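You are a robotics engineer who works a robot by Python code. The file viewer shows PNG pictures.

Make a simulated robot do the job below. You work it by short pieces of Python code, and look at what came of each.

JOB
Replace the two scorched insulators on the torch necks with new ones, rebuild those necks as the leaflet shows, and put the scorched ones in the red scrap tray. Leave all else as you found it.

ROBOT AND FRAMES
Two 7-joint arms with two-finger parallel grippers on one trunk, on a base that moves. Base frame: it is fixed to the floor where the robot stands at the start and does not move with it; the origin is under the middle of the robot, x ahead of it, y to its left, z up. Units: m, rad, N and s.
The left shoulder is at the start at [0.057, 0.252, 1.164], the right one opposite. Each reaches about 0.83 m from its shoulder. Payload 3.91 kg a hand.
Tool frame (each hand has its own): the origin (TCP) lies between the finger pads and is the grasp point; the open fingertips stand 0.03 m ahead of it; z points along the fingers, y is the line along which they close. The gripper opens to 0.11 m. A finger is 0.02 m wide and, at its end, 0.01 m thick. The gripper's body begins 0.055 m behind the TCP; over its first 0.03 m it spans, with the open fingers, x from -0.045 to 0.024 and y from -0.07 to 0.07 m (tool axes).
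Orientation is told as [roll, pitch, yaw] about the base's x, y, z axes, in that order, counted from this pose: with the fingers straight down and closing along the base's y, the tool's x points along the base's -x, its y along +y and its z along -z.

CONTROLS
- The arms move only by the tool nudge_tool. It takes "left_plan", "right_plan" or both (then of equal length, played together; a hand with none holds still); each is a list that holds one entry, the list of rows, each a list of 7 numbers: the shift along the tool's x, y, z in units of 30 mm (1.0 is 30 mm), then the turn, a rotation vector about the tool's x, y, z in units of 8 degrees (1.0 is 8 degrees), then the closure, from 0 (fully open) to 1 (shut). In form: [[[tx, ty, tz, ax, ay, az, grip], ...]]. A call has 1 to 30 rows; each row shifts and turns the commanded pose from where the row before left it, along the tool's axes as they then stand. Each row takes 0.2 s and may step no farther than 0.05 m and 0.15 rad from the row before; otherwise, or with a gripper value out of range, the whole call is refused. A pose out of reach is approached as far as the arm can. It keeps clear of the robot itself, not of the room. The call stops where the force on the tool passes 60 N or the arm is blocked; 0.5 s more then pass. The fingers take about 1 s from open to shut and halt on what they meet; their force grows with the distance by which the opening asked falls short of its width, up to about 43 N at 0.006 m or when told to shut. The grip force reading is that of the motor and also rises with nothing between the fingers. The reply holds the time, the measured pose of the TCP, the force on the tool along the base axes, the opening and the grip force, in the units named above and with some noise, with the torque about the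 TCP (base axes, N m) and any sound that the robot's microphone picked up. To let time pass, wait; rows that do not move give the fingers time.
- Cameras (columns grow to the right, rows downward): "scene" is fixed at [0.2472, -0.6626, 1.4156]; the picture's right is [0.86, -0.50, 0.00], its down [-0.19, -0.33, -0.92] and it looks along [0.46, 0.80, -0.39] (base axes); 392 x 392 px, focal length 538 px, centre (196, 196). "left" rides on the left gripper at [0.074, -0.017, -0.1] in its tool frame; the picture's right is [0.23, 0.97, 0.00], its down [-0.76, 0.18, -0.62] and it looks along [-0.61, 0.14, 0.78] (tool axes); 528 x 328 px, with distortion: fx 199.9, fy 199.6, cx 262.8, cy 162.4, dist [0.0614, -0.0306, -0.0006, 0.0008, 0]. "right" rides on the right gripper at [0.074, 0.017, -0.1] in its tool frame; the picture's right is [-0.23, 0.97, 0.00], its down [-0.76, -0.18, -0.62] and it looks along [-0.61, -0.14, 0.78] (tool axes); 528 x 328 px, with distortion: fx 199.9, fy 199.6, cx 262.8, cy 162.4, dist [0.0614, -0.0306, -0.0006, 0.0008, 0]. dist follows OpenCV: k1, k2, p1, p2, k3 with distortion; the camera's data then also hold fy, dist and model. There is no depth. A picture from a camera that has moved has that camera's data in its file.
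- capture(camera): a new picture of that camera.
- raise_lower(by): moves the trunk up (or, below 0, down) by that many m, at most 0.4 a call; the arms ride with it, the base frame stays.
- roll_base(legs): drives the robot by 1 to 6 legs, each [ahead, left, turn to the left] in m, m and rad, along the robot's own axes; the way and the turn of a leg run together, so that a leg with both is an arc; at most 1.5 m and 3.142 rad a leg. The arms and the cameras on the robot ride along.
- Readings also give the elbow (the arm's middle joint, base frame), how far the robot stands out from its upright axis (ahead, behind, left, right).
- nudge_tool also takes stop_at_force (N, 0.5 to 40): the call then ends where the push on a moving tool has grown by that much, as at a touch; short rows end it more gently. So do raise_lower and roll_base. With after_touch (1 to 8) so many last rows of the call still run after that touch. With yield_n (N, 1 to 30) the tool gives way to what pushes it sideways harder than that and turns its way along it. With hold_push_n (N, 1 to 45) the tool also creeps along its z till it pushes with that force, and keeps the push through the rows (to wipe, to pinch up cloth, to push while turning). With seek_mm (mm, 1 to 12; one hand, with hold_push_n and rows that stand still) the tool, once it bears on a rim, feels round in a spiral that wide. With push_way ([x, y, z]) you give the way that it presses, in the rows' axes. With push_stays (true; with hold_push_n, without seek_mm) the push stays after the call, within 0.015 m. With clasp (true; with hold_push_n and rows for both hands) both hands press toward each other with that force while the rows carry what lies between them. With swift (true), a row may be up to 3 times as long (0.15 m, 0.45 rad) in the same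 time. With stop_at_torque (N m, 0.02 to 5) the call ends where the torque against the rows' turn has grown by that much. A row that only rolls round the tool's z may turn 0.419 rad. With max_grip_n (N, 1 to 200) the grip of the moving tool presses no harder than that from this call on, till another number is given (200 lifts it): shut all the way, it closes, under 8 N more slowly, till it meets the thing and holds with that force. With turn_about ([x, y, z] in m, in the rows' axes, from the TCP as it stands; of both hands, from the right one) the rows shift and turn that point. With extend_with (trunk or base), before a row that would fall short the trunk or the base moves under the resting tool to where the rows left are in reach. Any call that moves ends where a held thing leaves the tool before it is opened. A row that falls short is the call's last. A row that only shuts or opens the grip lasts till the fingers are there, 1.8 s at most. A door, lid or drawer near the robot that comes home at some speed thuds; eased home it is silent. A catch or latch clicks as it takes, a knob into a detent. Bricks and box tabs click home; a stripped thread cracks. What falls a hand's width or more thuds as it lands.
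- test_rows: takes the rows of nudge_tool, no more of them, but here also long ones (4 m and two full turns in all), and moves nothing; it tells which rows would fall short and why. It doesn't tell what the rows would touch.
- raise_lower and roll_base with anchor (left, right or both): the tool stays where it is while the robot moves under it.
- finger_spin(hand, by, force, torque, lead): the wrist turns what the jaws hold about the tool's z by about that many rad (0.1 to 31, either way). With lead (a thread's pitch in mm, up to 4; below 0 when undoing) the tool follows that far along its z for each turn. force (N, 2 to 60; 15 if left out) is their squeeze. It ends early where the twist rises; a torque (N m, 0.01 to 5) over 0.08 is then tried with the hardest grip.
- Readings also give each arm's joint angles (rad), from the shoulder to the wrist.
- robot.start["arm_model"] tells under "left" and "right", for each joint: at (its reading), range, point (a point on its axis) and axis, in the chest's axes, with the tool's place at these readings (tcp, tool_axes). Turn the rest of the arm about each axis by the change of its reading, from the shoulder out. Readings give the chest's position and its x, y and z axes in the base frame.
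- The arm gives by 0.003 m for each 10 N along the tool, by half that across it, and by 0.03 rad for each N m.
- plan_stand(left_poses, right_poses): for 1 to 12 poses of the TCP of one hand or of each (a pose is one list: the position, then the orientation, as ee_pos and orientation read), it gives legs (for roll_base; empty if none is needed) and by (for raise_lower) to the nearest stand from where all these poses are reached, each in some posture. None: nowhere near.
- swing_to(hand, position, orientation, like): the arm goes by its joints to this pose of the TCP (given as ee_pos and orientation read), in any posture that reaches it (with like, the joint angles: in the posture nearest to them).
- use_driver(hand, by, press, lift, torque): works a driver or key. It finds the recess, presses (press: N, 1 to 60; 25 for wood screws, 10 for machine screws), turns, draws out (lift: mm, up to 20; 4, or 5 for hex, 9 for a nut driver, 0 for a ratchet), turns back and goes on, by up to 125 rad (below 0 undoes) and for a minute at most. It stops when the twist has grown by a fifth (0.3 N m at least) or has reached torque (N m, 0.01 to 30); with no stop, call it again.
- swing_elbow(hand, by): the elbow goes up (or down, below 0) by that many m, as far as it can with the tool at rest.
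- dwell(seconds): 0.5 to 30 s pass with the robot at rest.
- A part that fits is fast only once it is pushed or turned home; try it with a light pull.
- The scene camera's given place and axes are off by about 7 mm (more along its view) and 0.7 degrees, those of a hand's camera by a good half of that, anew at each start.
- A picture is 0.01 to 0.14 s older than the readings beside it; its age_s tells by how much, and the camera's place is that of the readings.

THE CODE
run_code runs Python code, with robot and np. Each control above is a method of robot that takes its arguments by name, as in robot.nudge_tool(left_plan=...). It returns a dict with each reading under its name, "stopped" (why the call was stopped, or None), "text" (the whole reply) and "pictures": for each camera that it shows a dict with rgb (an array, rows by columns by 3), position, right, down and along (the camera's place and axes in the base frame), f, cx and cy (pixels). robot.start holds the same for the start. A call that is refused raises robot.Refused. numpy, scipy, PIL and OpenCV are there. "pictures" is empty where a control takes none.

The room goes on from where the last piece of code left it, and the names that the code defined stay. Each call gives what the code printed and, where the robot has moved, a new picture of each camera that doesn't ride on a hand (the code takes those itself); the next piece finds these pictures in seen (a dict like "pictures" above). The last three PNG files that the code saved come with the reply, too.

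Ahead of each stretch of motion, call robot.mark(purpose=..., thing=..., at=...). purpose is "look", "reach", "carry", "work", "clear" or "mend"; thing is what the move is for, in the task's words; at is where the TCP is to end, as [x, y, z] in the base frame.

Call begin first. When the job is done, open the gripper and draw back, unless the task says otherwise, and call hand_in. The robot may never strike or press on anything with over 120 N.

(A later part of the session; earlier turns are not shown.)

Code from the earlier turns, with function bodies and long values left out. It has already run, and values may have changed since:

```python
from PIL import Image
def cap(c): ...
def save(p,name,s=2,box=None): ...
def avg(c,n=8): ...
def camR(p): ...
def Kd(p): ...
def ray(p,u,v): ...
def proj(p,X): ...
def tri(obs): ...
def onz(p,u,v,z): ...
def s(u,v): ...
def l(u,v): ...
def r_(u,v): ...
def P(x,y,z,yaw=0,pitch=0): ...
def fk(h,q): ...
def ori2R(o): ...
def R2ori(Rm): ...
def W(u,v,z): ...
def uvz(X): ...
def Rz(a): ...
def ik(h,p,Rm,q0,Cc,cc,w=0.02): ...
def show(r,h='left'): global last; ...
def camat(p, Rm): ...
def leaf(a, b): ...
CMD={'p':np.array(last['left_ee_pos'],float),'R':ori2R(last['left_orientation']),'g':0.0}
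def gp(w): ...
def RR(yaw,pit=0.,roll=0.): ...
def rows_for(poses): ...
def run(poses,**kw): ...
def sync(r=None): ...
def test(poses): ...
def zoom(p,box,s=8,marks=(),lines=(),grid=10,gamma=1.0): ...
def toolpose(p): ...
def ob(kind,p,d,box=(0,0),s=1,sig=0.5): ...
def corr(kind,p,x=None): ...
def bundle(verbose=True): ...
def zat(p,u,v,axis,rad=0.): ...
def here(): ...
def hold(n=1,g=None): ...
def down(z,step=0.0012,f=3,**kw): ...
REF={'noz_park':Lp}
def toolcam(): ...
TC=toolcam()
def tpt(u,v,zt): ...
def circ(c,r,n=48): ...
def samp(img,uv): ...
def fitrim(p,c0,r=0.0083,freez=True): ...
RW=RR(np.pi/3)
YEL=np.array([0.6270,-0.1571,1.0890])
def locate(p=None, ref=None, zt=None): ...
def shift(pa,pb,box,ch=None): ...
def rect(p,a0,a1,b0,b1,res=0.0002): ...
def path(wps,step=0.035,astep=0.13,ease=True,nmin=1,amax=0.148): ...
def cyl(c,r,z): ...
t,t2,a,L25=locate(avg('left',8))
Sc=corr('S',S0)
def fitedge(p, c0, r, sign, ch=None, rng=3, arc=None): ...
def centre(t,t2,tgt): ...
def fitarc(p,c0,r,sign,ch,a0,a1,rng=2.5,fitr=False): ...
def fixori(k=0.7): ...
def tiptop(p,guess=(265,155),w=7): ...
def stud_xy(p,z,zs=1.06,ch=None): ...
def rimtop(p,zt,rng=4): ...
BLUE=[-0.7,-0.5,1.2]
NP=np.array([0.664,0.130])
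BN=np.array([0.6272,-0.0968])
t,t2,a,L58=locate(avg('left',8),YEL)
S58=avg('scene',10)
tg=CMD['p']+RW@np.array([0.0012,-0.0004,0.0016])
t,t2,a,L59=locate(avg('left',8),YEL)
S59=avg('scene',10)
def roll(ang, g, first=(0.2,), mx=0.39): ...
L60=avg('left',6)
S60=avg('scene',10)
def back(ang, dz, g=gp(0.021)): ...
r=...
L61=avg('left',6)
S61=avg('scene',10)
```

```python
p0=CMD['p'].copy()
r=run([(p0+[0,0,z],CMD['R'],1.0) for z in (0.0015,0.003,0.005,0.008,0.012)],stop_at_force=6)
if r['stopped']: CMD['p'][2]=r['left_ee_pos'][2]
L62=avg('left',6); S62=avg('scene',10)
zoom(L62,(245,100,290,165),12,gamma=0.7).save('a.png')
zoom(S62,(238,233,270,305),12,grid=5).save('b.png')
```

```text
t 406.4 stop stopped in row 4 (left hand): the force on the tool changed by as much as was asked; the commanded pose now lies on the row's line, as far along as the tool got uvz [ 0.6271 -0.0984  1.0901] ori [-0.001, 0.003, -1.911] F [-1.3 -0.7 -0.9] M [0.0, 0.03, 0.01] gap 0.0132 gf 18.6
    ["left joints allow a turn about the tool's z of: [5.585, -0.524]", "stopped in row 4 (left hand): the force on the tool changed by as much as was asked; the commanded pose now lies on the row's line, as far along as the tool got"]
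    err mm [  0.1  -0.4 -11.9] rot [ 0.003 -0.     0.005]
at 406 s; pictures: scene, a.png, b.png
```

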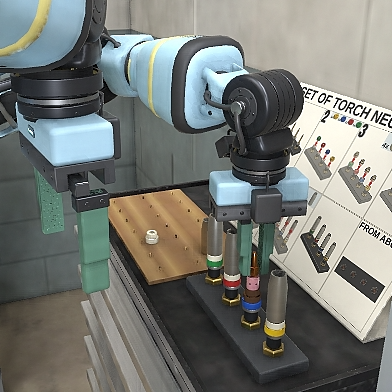

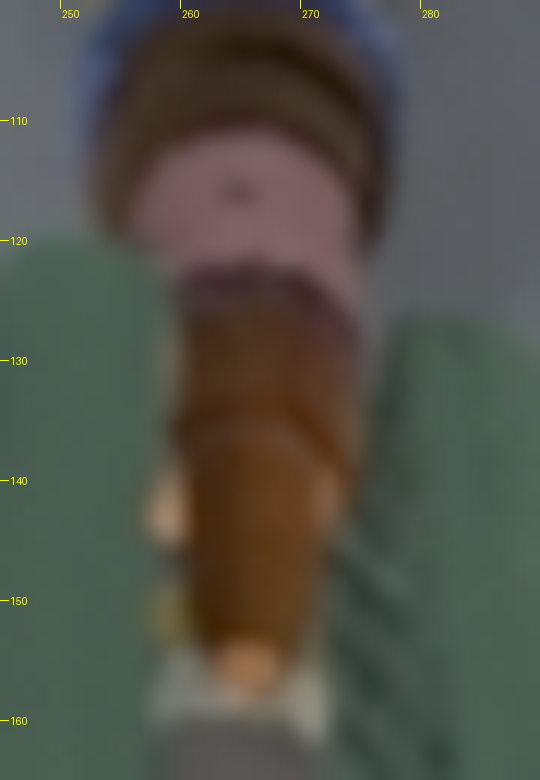

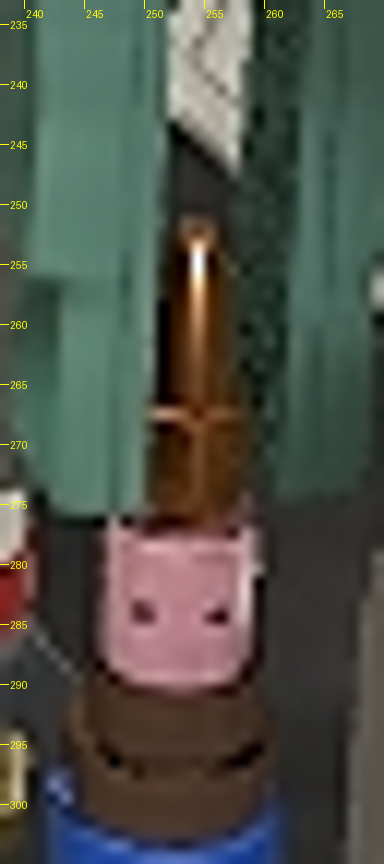

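```python
r=run(back(5.2,0.0008))
r=run(hold(2,1.0)+roll(-2.7,1.0),max_grip_n=20)
Lx=avg('left',4)
p0=CMD['p'].copy()
r=run([(p0+[0,0,z],CMD['R'],1.0) for z in (0.0015,0.003,0.006,0.010,0.015)],stop_at_force=6)
if r['stopped']: CMD['p'][2]=r['left_ee_pos'][2]
L62=avg('left',6); S62=avg('scene',10); print(tiptop(Lx,(265,153)),tiptop(L62,(265,153)))
zoom(L62,(245,100,290,165),12,gamma=0.7).save('a.png')
zoom(S62,(238,233,270,305),12,grid=5).save('b.png')
```

```text
t 410.4 stop None uvz [ 0.628  -0.0981  1.0917] ori [-0.001, 0.001, -0.826] F [-0.6  0.4  0.3] M [0.0, 0.03, 0.01] gap 0.0212 gf 0.1
    ["left joints allow a turn about the tool's z of: [0.349, -5.76]"]
    err mm [ 1.1 -0.1  0.8] rot [0.    0.001 0.007]
t 413.2 stop None uvz [ 0.6277 -0.0988  1.0912] ori [-0.002, 0.001, 1.875] F [ 0.3 -0.1 -1. ] M [0.0, 0.0, -0.02] gap 0.0125 gf 18.8
    ["left joints allow a turn about the tool's z of: [3.142, -2.967]"]
    err mm [ 0.8 -0.7  0.3] rot [-0.    -0.002  0.008]
t 414.8 stop None uvz [ 0.627  -0.096   1.1074] ori [-0.003, 0.002, 1.871] F [ 0.1 -0.5 -1. ] M [-0.01, 0.01, -0.02] gap 0.0124 gf 19.1
    ["left joints allow a turn about the tool's z of: [2.967, -2.967]"]
    err mm [0.1 2.  1.5] rot [-0.001 -0.003  0.004]
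(np.float64(260.1994544799749), np.float64(156.85432969648218)) (np.float64(260.3807841468288), np.float64(158.14853439251274))
at 415 s; pictures: scene, a.png, b.png
```

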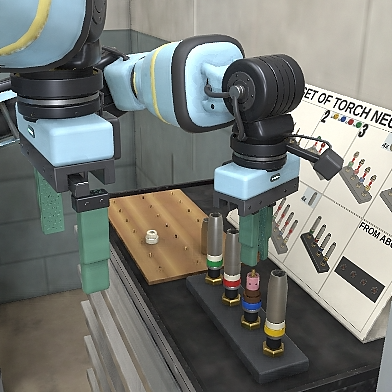

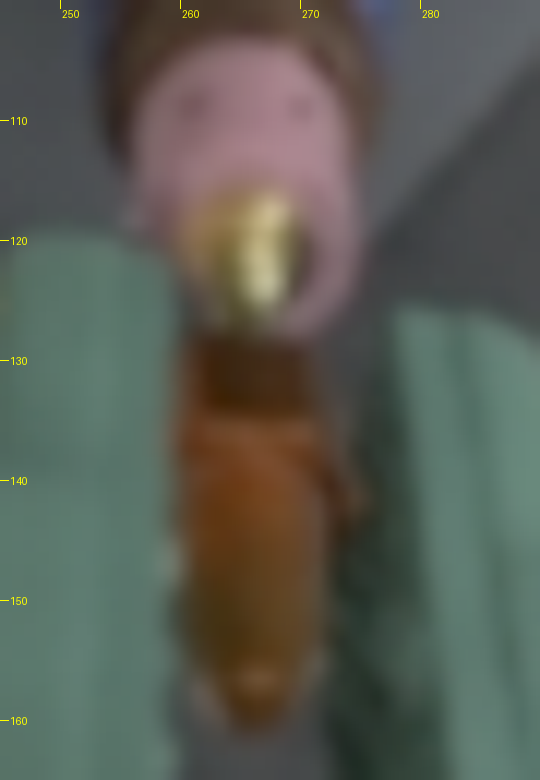

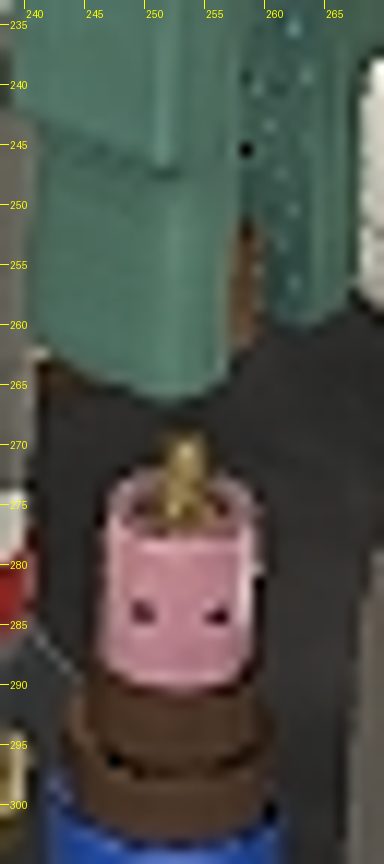

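```python
TP=np.array([0.664,0.179])
c0=uvz(CMD['p'])
robot.mark(purpose='carry',thing='contact tip of the blue neck',at=list(W(*TP,1.001)))
r=run(path([(W(c0[0]+0.002,c0[1],1.13),RR(1.93)),(W(0.648,-0.04,1.145),RR(1.6)),(W(0.66,0.07,1.138),RR(1.2)),(W(0.664,0.165,1.08),RW),(W(*TP,1.035),),(W(*TP,1.0055),)],step=0.033))
Ly=avg('left',6)
r=down(0.9965,step=0.001); here()
L63=avg('left',6); S63=avg('scene',8)
Image.fromarray(np.hstack([np.array(zoom(p,(245,110,290,170),9,gamma=0.7)) for p in (Lx,Ly,L63)])).save('a.png')
zoom(S63,(175,205,225,262),14,lines=[proj(Sc,cyl(TP,0.0062,0.9658))]).save('b.png')
```

```text
t 417.9 stop None uvz [0.6646 0.1805 1.0065] ori [0.002, -0.002, 0.924] F [-0.5  0.8 -0.3] M [-0.01, 0.02, -0.03] gap 0.0124 gf 18.6
    ["left joints allow a turn about the tool's z of: [1.745, -4.014]"]
    err mm [0.6 1.5 1. ] rot [0.003 0.    0.007]
t 419.9 stop None uvz [0.6633 0.1798 0.9986] ori [0.001, -0.002, 0.924] F [-0.3  0.3  0.7] M [0.01, -0.02, -0.04] gap 0.0124 gf 18.5
    ["left joints allow a turn about the tool's z of: [1.745, -4.014]"]
    err mm [-0.7  0.8  2.1] rot [ 0.002 -0.     0.007]
   here [0.6634 0.1797 0.9996] ori [ 0.005  -0.0022 -0.5157] tip [0.6634 0.1798 0.9696]
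at 420 s; pictures: scene, a.png, b.png
```

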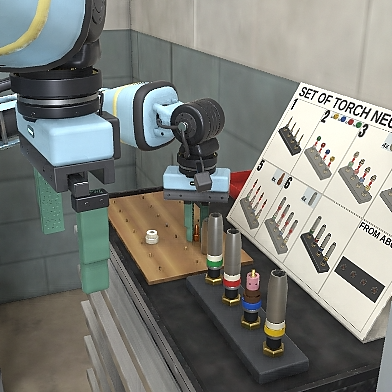

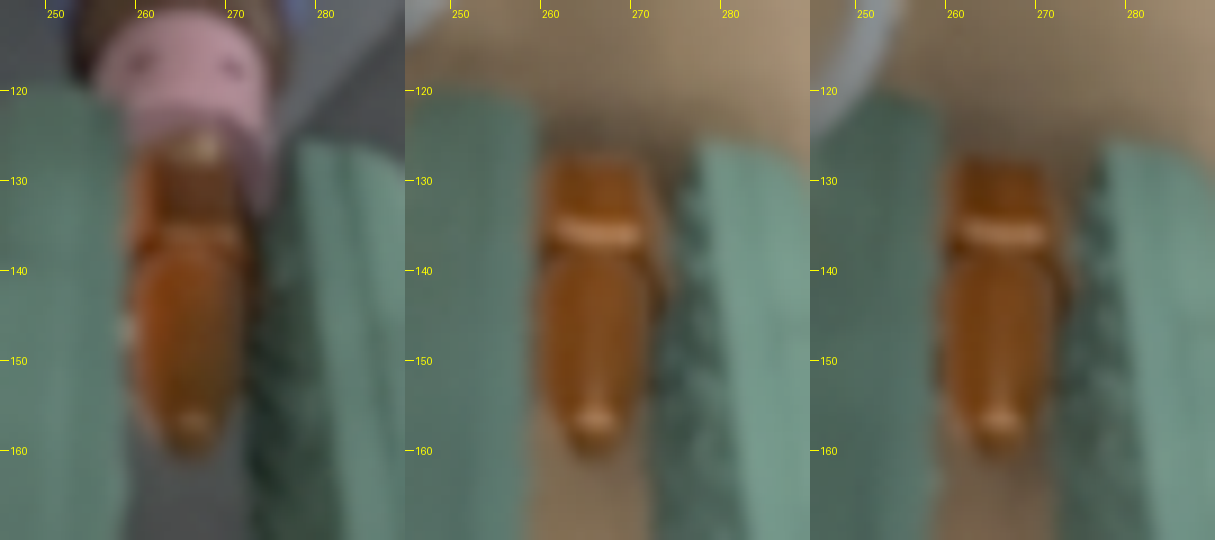

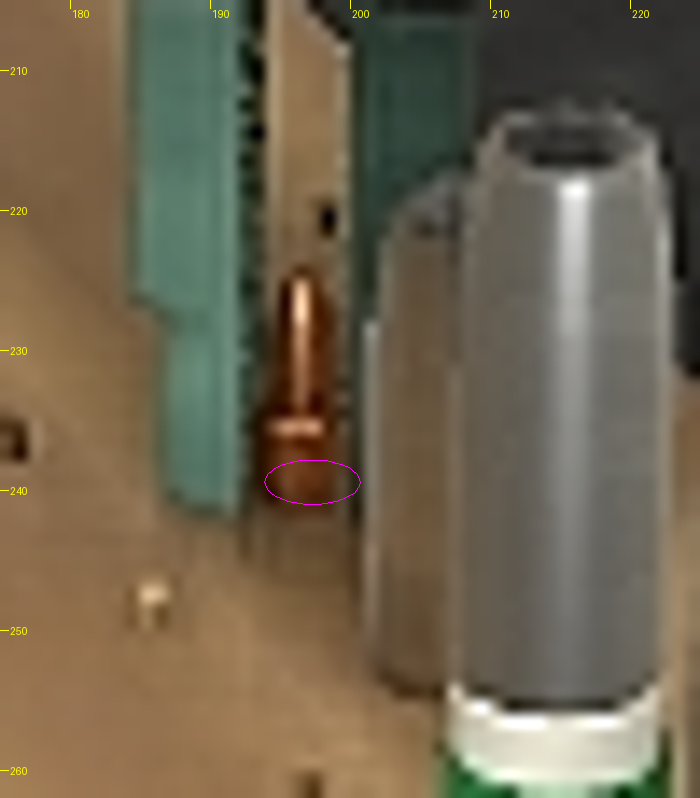

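```python
robot.mark(purpose='clear',thing='contact tip of the blue neck',at=list(W(*TP,1.05)))
r=run(hold(1,gp(0.028))); REF['tip_park2']=Lp2=avg('left',6); uv=tiptop(Lp2); print(uv)
zoom(Lp2,(245,110,290,170),9,gamma=0.7).save('c.png')
if abs(uv[0]-266)<3 and abs(uv[1]-156)<3:
    CMD['p'][2]=0.9982; fixori(0.5)
    robot.mark(purpose='reach',thing='diffuser of the blue neck',at=list(W(*BN,1.071)))
    r=run(path([(W(*TP,1.045),RW),(W(0.66,0.11,1.11),),(W(0.648,0.02,1.138),),(W(0.631,-0.075,1.135),),(W(*BN,1.105),),(W(*BN,1.0715),)],step=0.035))
    t,t2,a,L64=locate(avg('left',8),YEL); S64=avg('scene',10)
    print(stud_xy(L64,(t[2]+t2[2])/2,1.045,BLUE))
    zoom(L64,(235,85,300,170),11,gamma=0.8,lines=[proj(TC,[[0,0,-0.02],[0,0,0.12]])]).save('a.png')
    zoom(S64,(180,210,280,315),8,grid=5).save('b.png')
```

```text
t 420.5 stop None uvz [0.6631 0.1798 0.9981] ori [0.001, -0.002, 0.924] F [-0.1  0.5  1.3] M [-0.01, -0.03, -0.01] gap 0.0281 gf 0.0
    ['left_mean force: [-0.2, 0.16, 1.96]', "left joints allow a turn about the tool's z of: [1.745, -4.014]"]
    err mm [-0.9  0.8  1.6] rot [ 0.002 -0.     0.007]
(np.float64(265.9756176411769), np.float64(156.95838589595044))
t 423.6 stop None uvz [ 0.6278 -0.0966  1.0708] ori [0.0, 0.0, 0.913] F [ 0.4 -0.  -0.2] M [0.0, -0.02, 0.0] gap 0.0281 gf 0.1
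    ["left joints allow a turn about the tool's z of: [2.094, -3.84]"]
    err mm [ 0.6  0.2 -0.7] rot [ 0.     0.    -0.004]
   rim says TCP [ 0.6261 -0.0958  1.0714] [ 0.6263 -0.0957  1.0707] score 218 | pose [ 0.6265 -0.0956  1.0707] | cmd [ 0.6272 -0.0968  1.0715] tilt [-2.1  2.8]
[ 0.0016 -0.0006]
at 424 s; pictures: scene, c.png, a.png, b.png
```

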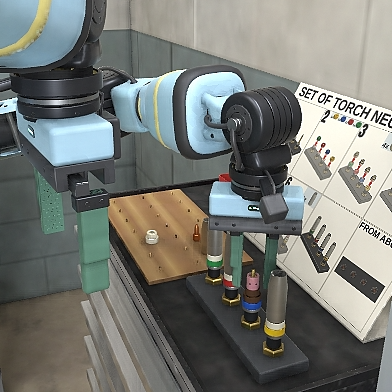

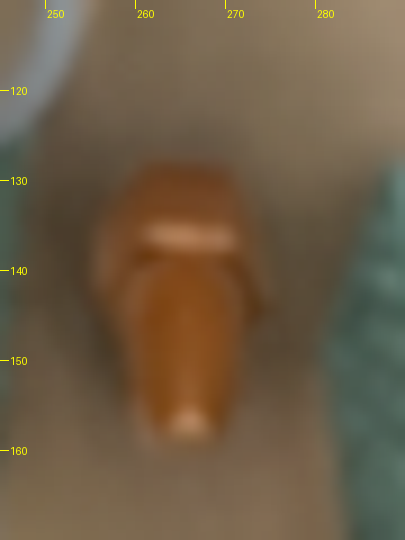

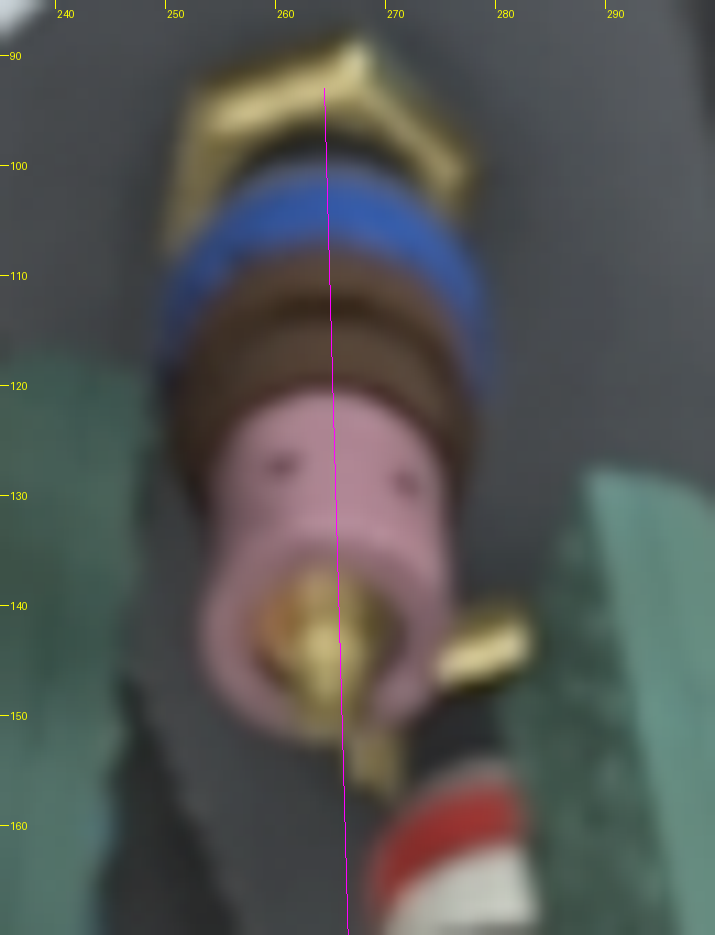

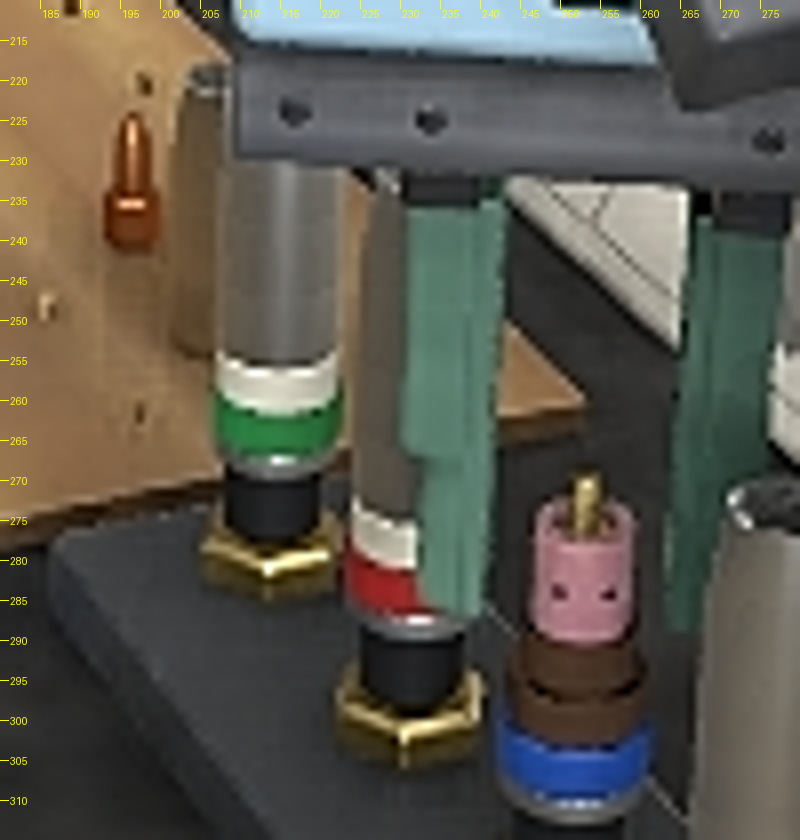

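```python
BR=np.array([0.6267,-0.0969])
xy=centre(t,t2,BR)
r=run([(W(*xy,1.072),RW,gp(0.023))]+[(W(*xy,1.072),RW,1.0)]*4,max_grip_n=14)
t,t2,a,L65=locate(avg('left',6),YEL); print(stud_xy(L65,(t[2]+t2[2])/2,1.045,BLUE))
robot.mark(purpose='work',thing='diffuser of the blue neck',at=list(W(*xy,1.104)))
r=run(path([(W(*xy,1.102),)],step=0.005,ease=False),stop_at_force=8)
L66=avg('left',6); c,sc=fitedge(L66,[0,0,0.0185],0.0047,1,ch=[1,0,1]); print('in hand',c,sc)
if not r['stopped'] and 0.013<r['left_finger_gap']<0.017:
    DP=np.array([0.665,0.229])
    robot.mark(purpose='carry',thing='diffuser of the blue neck',at=list(W(*DP,1.002)))
    r=run(path([(W(xy[0]+0.003,xy[1]+0.003,1.13),),(W(0.645,-0.03,1.145),),(W(0.658,0.09,1.132),),(W(0.665,0.21,1.07),),(W(*DP,1.03),),(W(*DP,1.006),)],step=0.035))
    r=down(0.997,step=0.001); here()
    L67=avg('left',6); S67=avg('scene',8); print(fitedge(L67,[0,0,0.0185],0.0047,1,ch=[1,0,1]))
    zoom(S67,(140,195,225,262),12,lines=[proj(Sc,cyl(DP,0.0075,0.9658))]).save('a.png'); zoom(L67,(230,100,300,170),8,gamma=0.7).save('b.png')
```

```text
offset mm [ 0.48 -1.11]
t 425.5 stop None uvz [ 0.6268 -0.0977  1.0712] ori [0.0, 0.002, 0.913] F [-0.   0.2 -0.3] M [-0.02, 0.01, -0.03] gap 0.0148 gf 11.3
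    ['left_mean force: [0.28, -0.36, 0.1]', "left joints allow a turn about the tool's z of: [2.094, -3.84]"]
    err mm [-0.8  0.2 -0.8] rot [-0.002  0.001 -0.004]
   rim says TCP [ 0.6264 -0.0976  1.0715] [ 0.6264 -0.0976  1.0715] score 206 | pose [ 0.6276 -0.0983  1.0714] | cmd [ 0.6277 -0.0979  1.072 ] tilt [-1.4  1.1]
[-0.      0.0002]
t 427.1 stop None uvz [ 0.6276 -0.0957  1.1018] ori [0.0, 0.002, 0.913] F [-0.2  0.1  0.3] M [0.02, 0.0, -0.01] gap 0.0148 gf 11.5
    ["left joints allow a turn about the tool's z of: [2.094, -4.014]"]
    err mm [-0.1  2.2 -0.2] rot [-0.002  0.001 -0.004]
in hand [-0.0008 -0.0005  0.0185] 6.2277485761498195
t 430.3 stop None uvz [0.6632 0.2307 1.0042] ori [0.0, 0.0, 0.913] F [0.3 0.4 0. ] M [-0.03, 0.01, -0.01] gap 0.0148 gf 11.9
    ["left joints allow a turn about the tool's z of: [1.745, -4.189]"]
    err mm [-1.8  1.7 -1.8] rot [ 0.     0.    -0.004]
t 431.9 stop stopped in row 6 (left hand): the force on the tool changed by as much as was asked; the commanded pose now lies on the row's line, as far along as the tool got uvz [0.6636 0.2291 1.0016] ori [0.0, 0.002, 0.913] F [-0.   0.3 -0.1] M [0.0, -0.04, 0.01] gap 0.0148 gf 11.9
    ["left joints allow a turn about the tool's z of: [1.745, -4.189]", "stopped in row 6 (left hand): the force on the tool changed by as much as was asked; the commanded pose now lies on the row's line, as far along as the tool got"]
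    err mm [-1.4  0.1  4.6] rot [-0.002  0.001 -0.004]
   here [0.6635 0.2293 1.0021] ori [ 0.0028  0.0011 -0.5255] tip [0.6634 0.2293 0.9721]
(array([-0.0008,  0.    ,  0.0185]), np.float64(7.141259851965801))
at 432 s; pictures: scene, a.png, b.png
```

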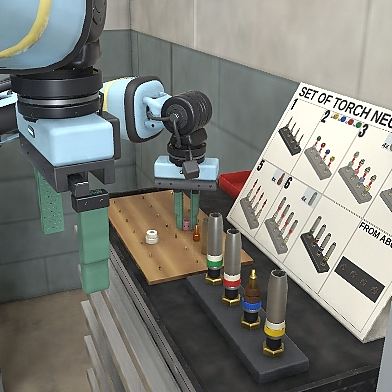

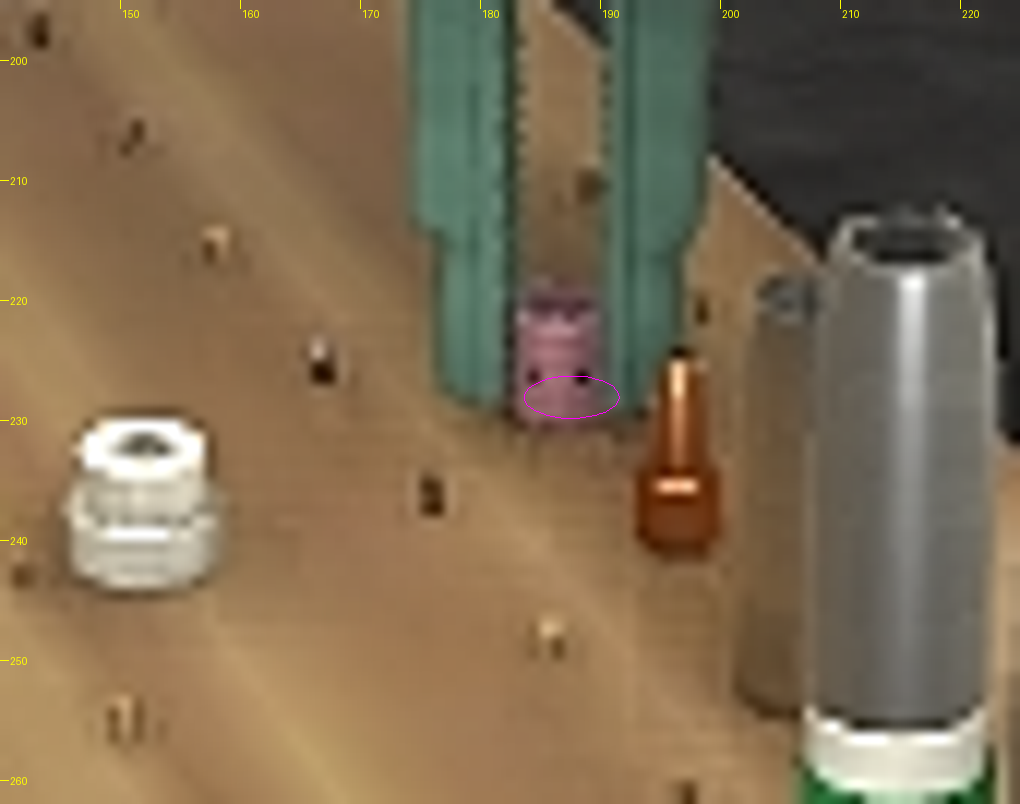

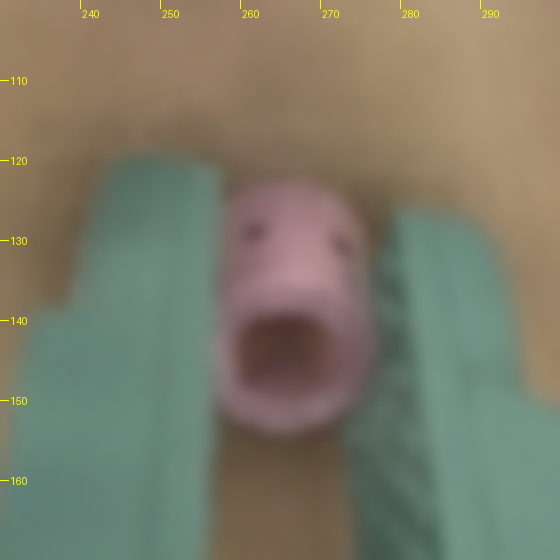

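```python
robot.mark(purpose='clear',thing='diffuser of the blue neck',at=list(W(*DP,1.04)))
r=run(hold(1,gp(0.032))); REF['dif_park2']=avg('left',6); CMD['p'][2]=1.002
robot.mark(purpose='reach',thing='scorched insulator of the blue neck',at=list(W(*BN,1.0505)))
r=run(path([(W(*DP,1.04),),(W(0.66,0.13,1.105),),(W(0.648,0.02,1.138),),(W(0.631,-0.075,1.135),),(W(0.6275,-0.0975,1.10),),(W(0.6275,-0.0975,1.0512),)],step=0.035))
t,t2,a,L68=locate(avg('left',8),YEL); S68=avg('scene',10)
print(stud_xy(L68,(t[2]+t2[2])/2,1.025,BLUE))
Image.fromarray(np.hstack([np.array(zoom(p,(230,95,305,180),8,gamma=0.8,lines=[proj(TC,[[0,0,-0.02],[0,0,0.12]])])) for p in (L25,L68)])).save('a.png')
zoom(S68,(222,255,280,320),12,grid=5,gamma=0.8).save('b.png')
```

```text
t 432.5 stop None uvz [0.6636 0.229  1.0016] ori [0.0, 0.0, 0.913] F [0.2 0.4 0.4] M [0.02, -0.02, 0.05] gap 0.032 gf 0.1
    ['left_mean force: [0.23, 0.34, 0.07]', "left joints allow a turn about the tool's z of: [1.745, -4.189]"]
    err mm [-1.4 -0.   0. ] rot [ 0.     0.    -0.004]
t 435.9 stop None uvz [ 0.6267 -0.0997  1.051 ] ori [0.0, 0.0, 0.913] F [-0.6 -0.7  0.3] M [-0.01, 0.0, -0.01] gap 0.032 gf 0.1
    ["left joints allow a turn about the tool's z of: [2.094, -3.84]"]
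    err mm [-0.8 -2.2 -0.2] rot [ 0.     0.    -0.004]
   rim says TCP [ 0.6263 -0.0983  1.052 ] [ 0.6266 -0.0981  1.051 ] score 184 | pose [ 0.6268 -0.0977  1.051 ] | cmd [ 0.6275 -0.0975  1.0512] tilt [-1.9  2.7]
[-0.0007  0.0007]
at 436 s; pictures: scene, a.png, b.png
```

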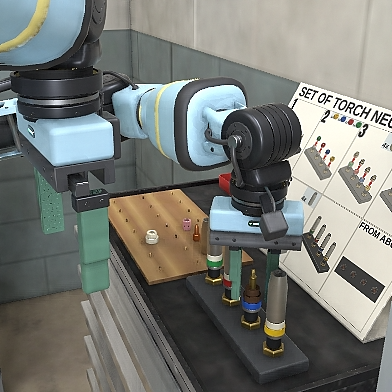

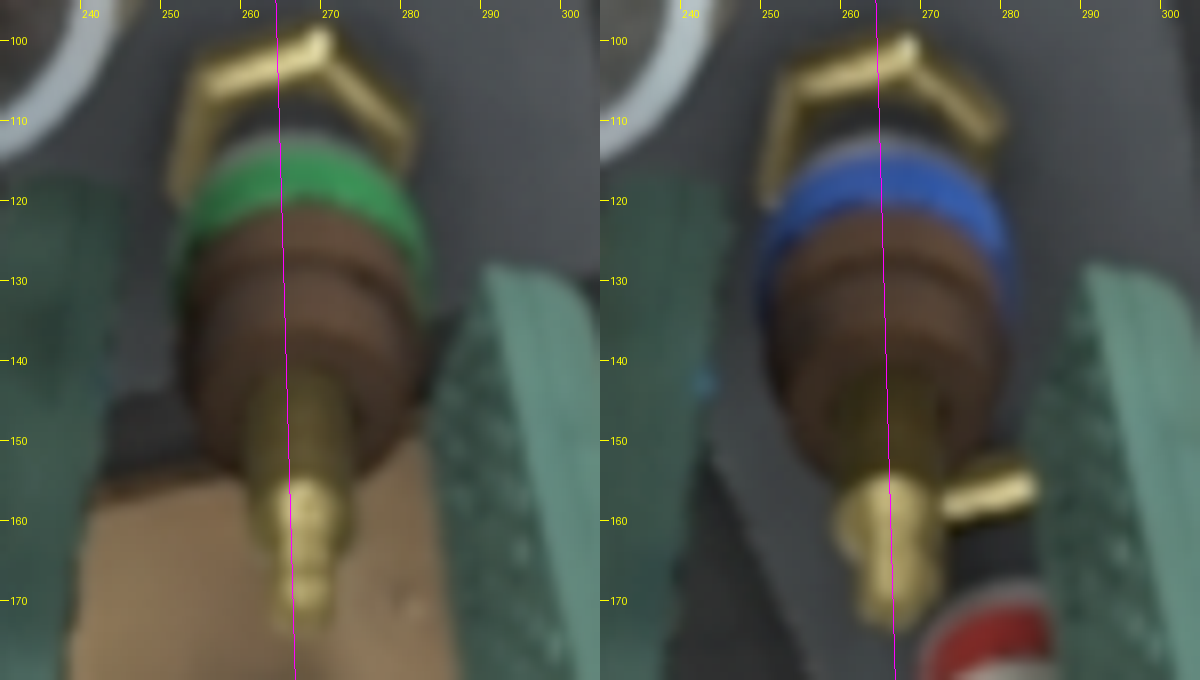

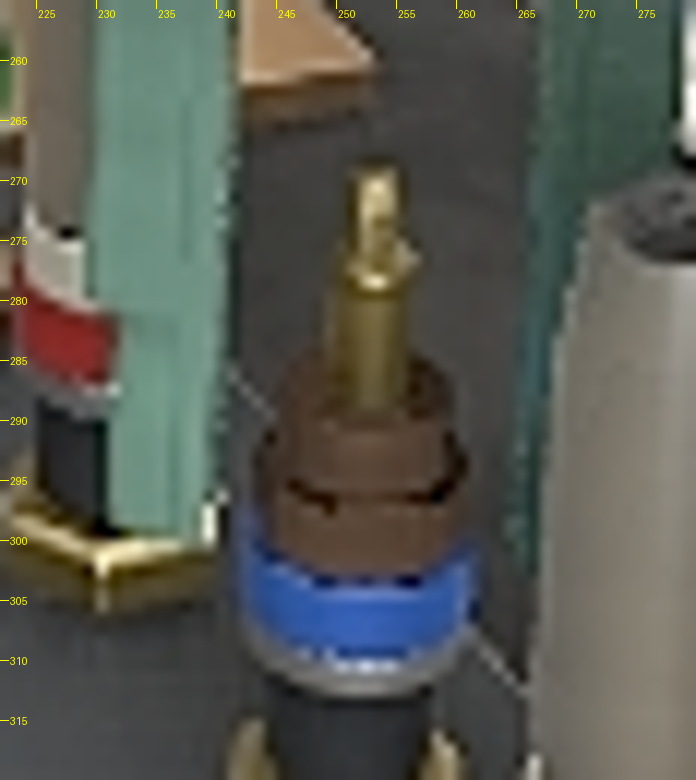

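```python
xy=centre(t,t2,BR+[0,-0.0003])
r=run([(W(*xy,1.0504),RW,gp(0.028))]+[(W(*xy,1.0504),RW,1.0)]*4,max_grip_n=20)
t,t2,a,L69=locate(avg('left',6),YEL); print(stud_xy(L69,(t[2]+t2[2])/2,1.025,BLUE))
if r['left_finger_gap']<0.0228:
    robot.mark(purpose='work',thing='scorched insulator of the blue neck',at=list(W(*xy,1.102)))
    r=run(path([(W(*xy,1.10),)],step=0.006,ease=False),stop_at_force=10)
L70=avg('left',6); S70=avg('scene',8)
zoom(L70,(225,60,305,175),8,gamma=0.7).save('a.png'); zoom(S70,(222,225,290,330),8,grid=5,gamma=0.8).save('b.png')
RT=RR(0.3,-0.55); TR=np.array([0.898,0.365])
ps=path([(W(xy[0]+0.003,xy[1]+0.003,1.13),),(W(0.642,-0.02,1.146),RR(0.95,-0.03)),(W(0.665,0.13,1.135),RR(0.7,-0.18)),(W(0.72,0.29,1.10),RR(0.42,-0.42)),(W(0.83,0.36,1.07),RT),(W(*TR,1.03),RT)],step=0.04)
print(len(ps)); test(ps+[(W(*TR,0.995),RT,1)])
```

```text
offset mm [0.28 1.02]
t 437.5 stop None uvz [ 0.6282 -0.0963  1.0514] ori [0.0, 0.0, 0.913] F [-0.   0.3  0.5] M [0.0, 0.01, 0.0] gap 0.0213 gf 21.0
    ['left_mean force: [-0.27, -0.2, -0.38]', "left joints allow a turn about the tool's z of: [2.094, -3.84]"]
    err mm [0.4 0.2 1. ] rot [ 0.     0.    -0.004]
   rim says TCP [ 0.6268 -0.0971  1.0512] [ 0.627  -0.097   1.0506] score 193 | pose [ 0.6272 -0.0979  1.0506] | cmd [ 0.6278 -0.0965  1.0504] tilt [-1.3  1.5]
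[0.0006 0.0004]
t 439.8 stop None uvz [ 0.6256 -0.0966  1.1   ] ori [0.0, 0.0, 0.913] F [ 0.1 -0.3 -0.2] M [-0.01, -0.03, 0.01] gap 0.0213 gf 20.8
    ["left joints allow a turn about the tool's z of: [2.094, -4.014]"]
    err mm [-2.2 -0.1  0. ] rot [ 0.     0.    -0.004]
18
every row is in reach
at 440 s; pictures: scene, a.png, b.png
```

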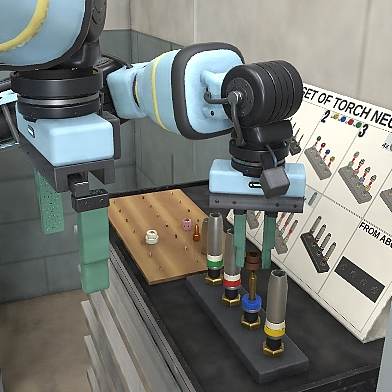

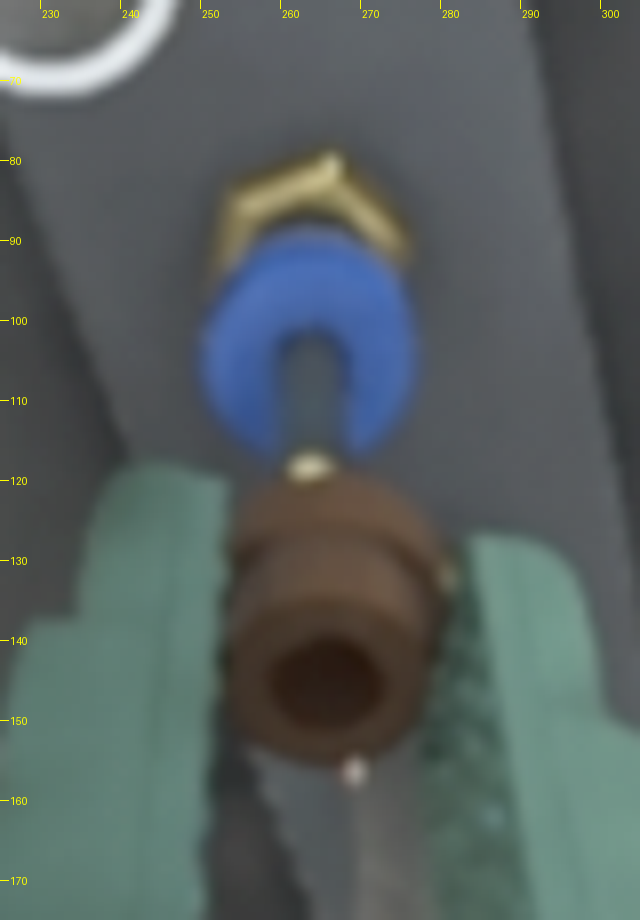

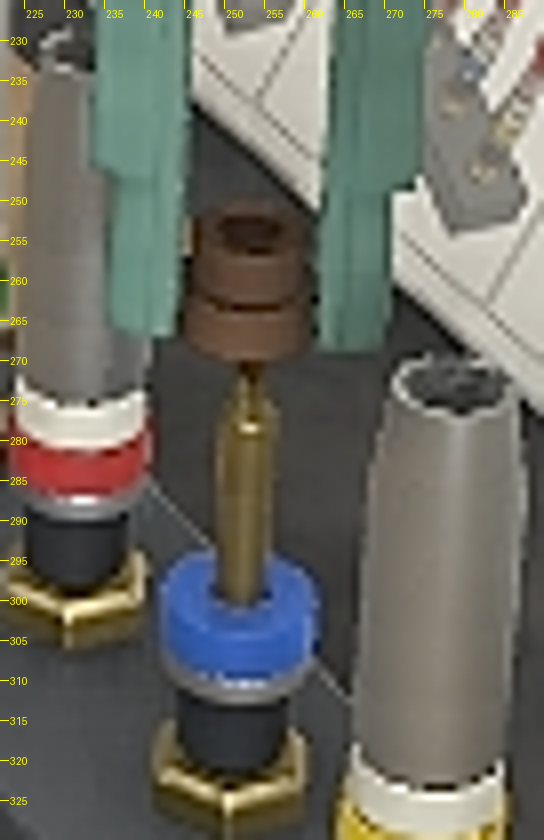

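```python
robot.mark(purpose='carry',thing='scorched insulator of the blue neck',at=list(W(*TR,0.996)))
r=run(ps)
L71=avg('left',6); c=corr('L',L71)
a,b=toolpose(L71); tipw=a+b[:,2]*0.026
zoom(L71,(130,0,420,200),4,gamma=0.7,lines=[proj(c,circ([tipw[0],tipw[1],0.96],0.011))]).save('a.png')
```

```text
t 443.9 stop None uvz [0.897  0.3668 1.0275] ori [0.001, -0.549, 0.169] F [0.3 0.1 0.2] M [-0.02, -0.03, -0.06] gap 0.0213 gf 20.9
    ["left joints allow a turn about the tool's z of: [0.349, -5.585]"]
    err mm [-1.   1.8 -2.5] rot [ 0.001  0.001 -0.   ]
at 444 s; pictures: scene, a.png
```

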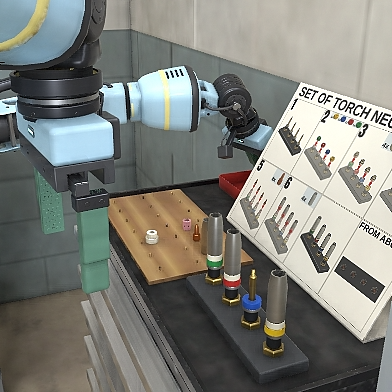

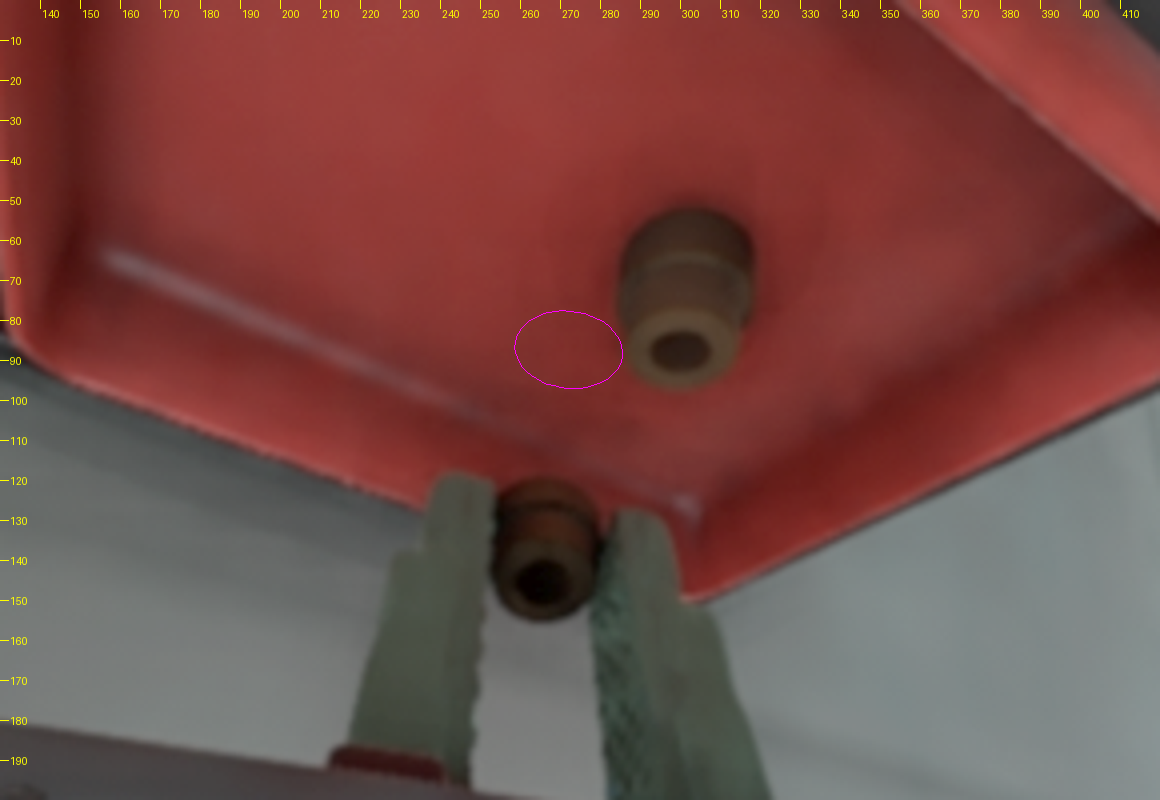

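```python
print(uvz(onz(c,300,87.5,0.978)))
TR=np.array([0.900,0.354])
r=run(path([(W(*TR,1.009),)],step=0.014))
r=down(0.997,step=0.003)
robot.mark(purpose='clear',thing='scorched insulator of the blue neck',at=list(W(TR[0]-0.02,TR[1],1.05)))
r=run(hold(2,gp(0.031)))
L72=avg('left',4); zoom(L72,(130,0,420,200),4,gamma=0.7).save('a.png')
S72=avg('scene',6); print(shift(S67,S72,(144,228,160,246)))
```

```text
[0.8776 0.3752 0.978 ]
t 444.9 stop None uvz [0.8992 0.3539 1.0075] ori [0.0, -0.547, 0.172] F [-0.4  0.3  0. ] M [0.0, -0.01, -0.02] gap 0.0213 gf 21.2
    ["left joints allow a turn about the tool's z of: [0.349, -5.585]"]
    err mm [-0.8 -0.1 -1.5] rot [-0.001  0.003  0.002]
t 446.6 stop stopped in row 4 (left hand): the force on the tool changed by as much as was asked; the commanded pose now lies on the row's line, as far along as the tool got uvz [0.9004 0.3534 0.9979] ori [0.0, -0.547, 0.172] F [-0.5  0.3  0.2] M [-0.01, 0.0, 0.01] gap 0.0213 gf 21.0
    ["left joints allow a turn about the tool's z of: [0.349, -5.585]", "stopped in row 4 (left hand): the force on the tool changed by as much as was asked; the commanded pose now lies on the row's line, as far along as the tool got"]
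    err mm [ 0.4 -0.6  0.9] rot [-0.001  0.003  0.002]
t 447.3 stop None uvz [0.9004 0.3533 0.9978] ori [0.0, -0.547, 0.172] F [ 0.2  0.1 -0.1] M [0.02, -0.01, 0.0] gap 0.0313 gf 0.0
    ['left_mean force: [0.13, 0.28, -0.1]', "left joints allow a turn about the tool's z of: [0.349, -5.585]"]
    err mm [ 0.4 -0.7 -0.1] rot [-0.001  0.003  0.002]
[ 0.06 -0.03]
at 447 s; pictures: scene, a.png
```

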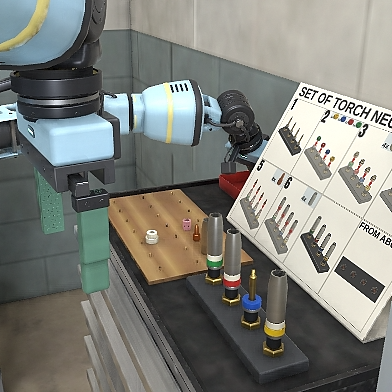

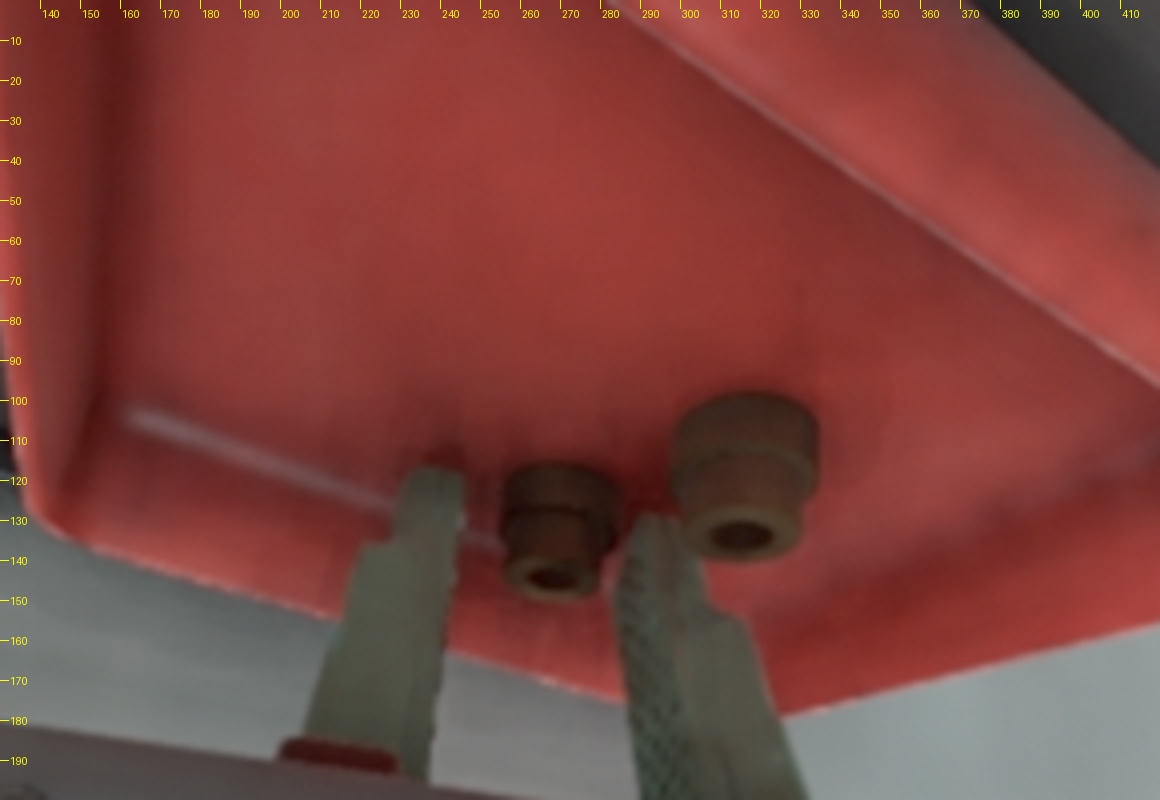

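```python
I1=np.array([0.5860,0.2045]); R30=RR(np.pi/6)
robot.mark(purpose='reach',thing='new insulator',at=list(W(*I1,1.0)))
ps=path([(W(0.882,0.352,1.04),RT),(W(0.77,0.335,1.075),RR(0.35,-0.33),gp(0.034)),(W(0.625,0.24,1.065),RR(0.5,-0.04)),(W(*I1,1.036),R30),(W(*I1,1.022),R30)],step=0.04)
print(len(ps)); r=run(ps); a,b=here()
L73=avg('left',6); zz=(a[2]+r['left_ee_pos'][2])/2
c,sc=fitedge(L73,[0,0,zz-0.9835],0.0048,1,rng=6); print(c,sc)
zoom(L73,(220,70,320,170),8,lines=[proj(TC,[[0,0,-0.02],[0,0,0.08]]),proj(TC,circ(c,0.0048))]).save('a.png')
```

```text
12
t 450.3 stop None uvz [0.5847 0.2038 1.0219] ori [0.0, 0.003, 0.393] F [-0.6 -0.3 -0.1] M [0.03, 0.02, 0.0] gap 0.0344 gf 0.1
    ["left joints allow a turn about the tool's z of: [1.396, -4.538]"]
    err mm [-1.3 -0.7 -0.1] rot [-0.001  0.003 -0.001]
   here [0.5841 0.2033 1.0226] ori [ 0.0013  0.0036 -1.0485] tip [0.584  0.2033 0.9926]
[-0.004  -0.001   0.0387] 6.574683563571763
at 450 s; pictures: scene, a.png
```

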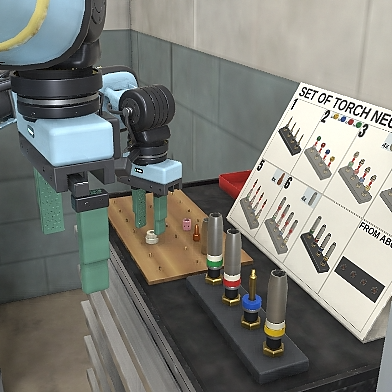

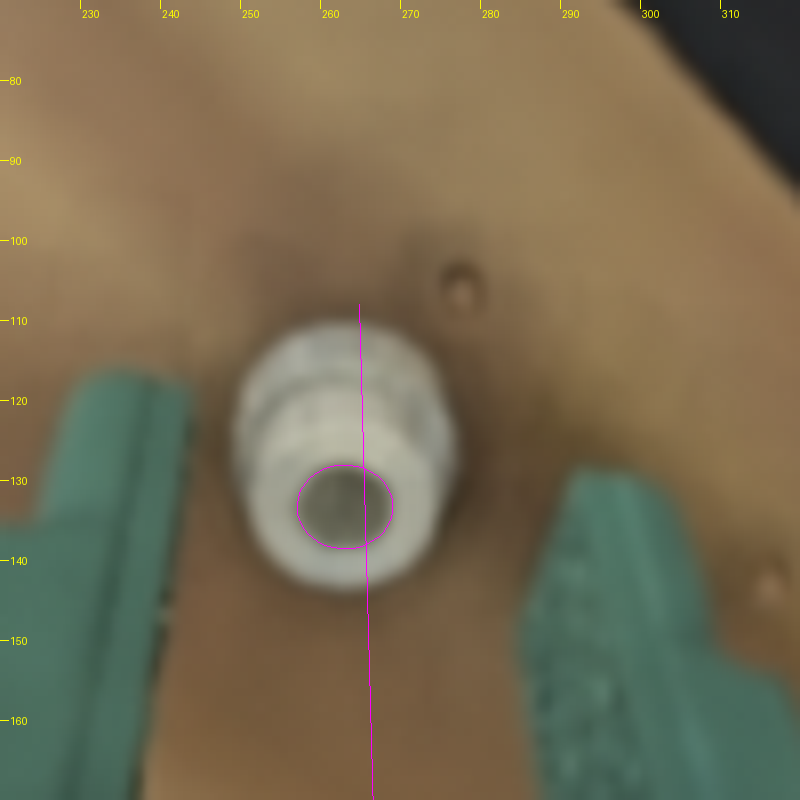

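```python
tg=CMD['p']+R30@np.array([c[0]+0.0002,c[1],0]); xy=uvz(tg)[:2]
r=run(path([(W(*xy,1.014),),(W(*xy,1.0005),)],step=0.009)); a,b=here()
L74=avg('left',6); zz=(a[2]+r['left_ee_pos'][2])/2
c,sc=fitedge(L74,[0,0,zz-0.9835],0.0048,1,rng=5); print(c,sc)
S74=avg('scene',8)
zoom(L74,(225,100,305,175),9,lines=[proj(TC,[[0,0,-0.02],[0,0,0.08]]),proj(TC,circ(c,0.0048))]).save('a.png'); zoom(S74,(125,210,185,265),12).save('b.png')
```

```text
t 451.5 stop None uvz [0.5887 0.2066 1.0001] ori [0.0, 0.003, 0.393] F [0.4 0.3 0.4] M [0.0, -0.02, 0.01] gap 0.0344 gf 0.1
    ["left joints allow a turn about the tool's z of: [1.396, -4.538]"]
    err mm [-1.1  1.  -0.4] rot [-0.001  0.003 -0.001]
   here [0.5881 0.2049 1.0021] ori [ 0.0019  0.0021 -1.0487] tip [0.5881 0.2049 0.9721]
[ 0.0004 -0.0007  0.0176] 6.806293303883776
at 452 s; pictures: scene, a.png, b.png
```

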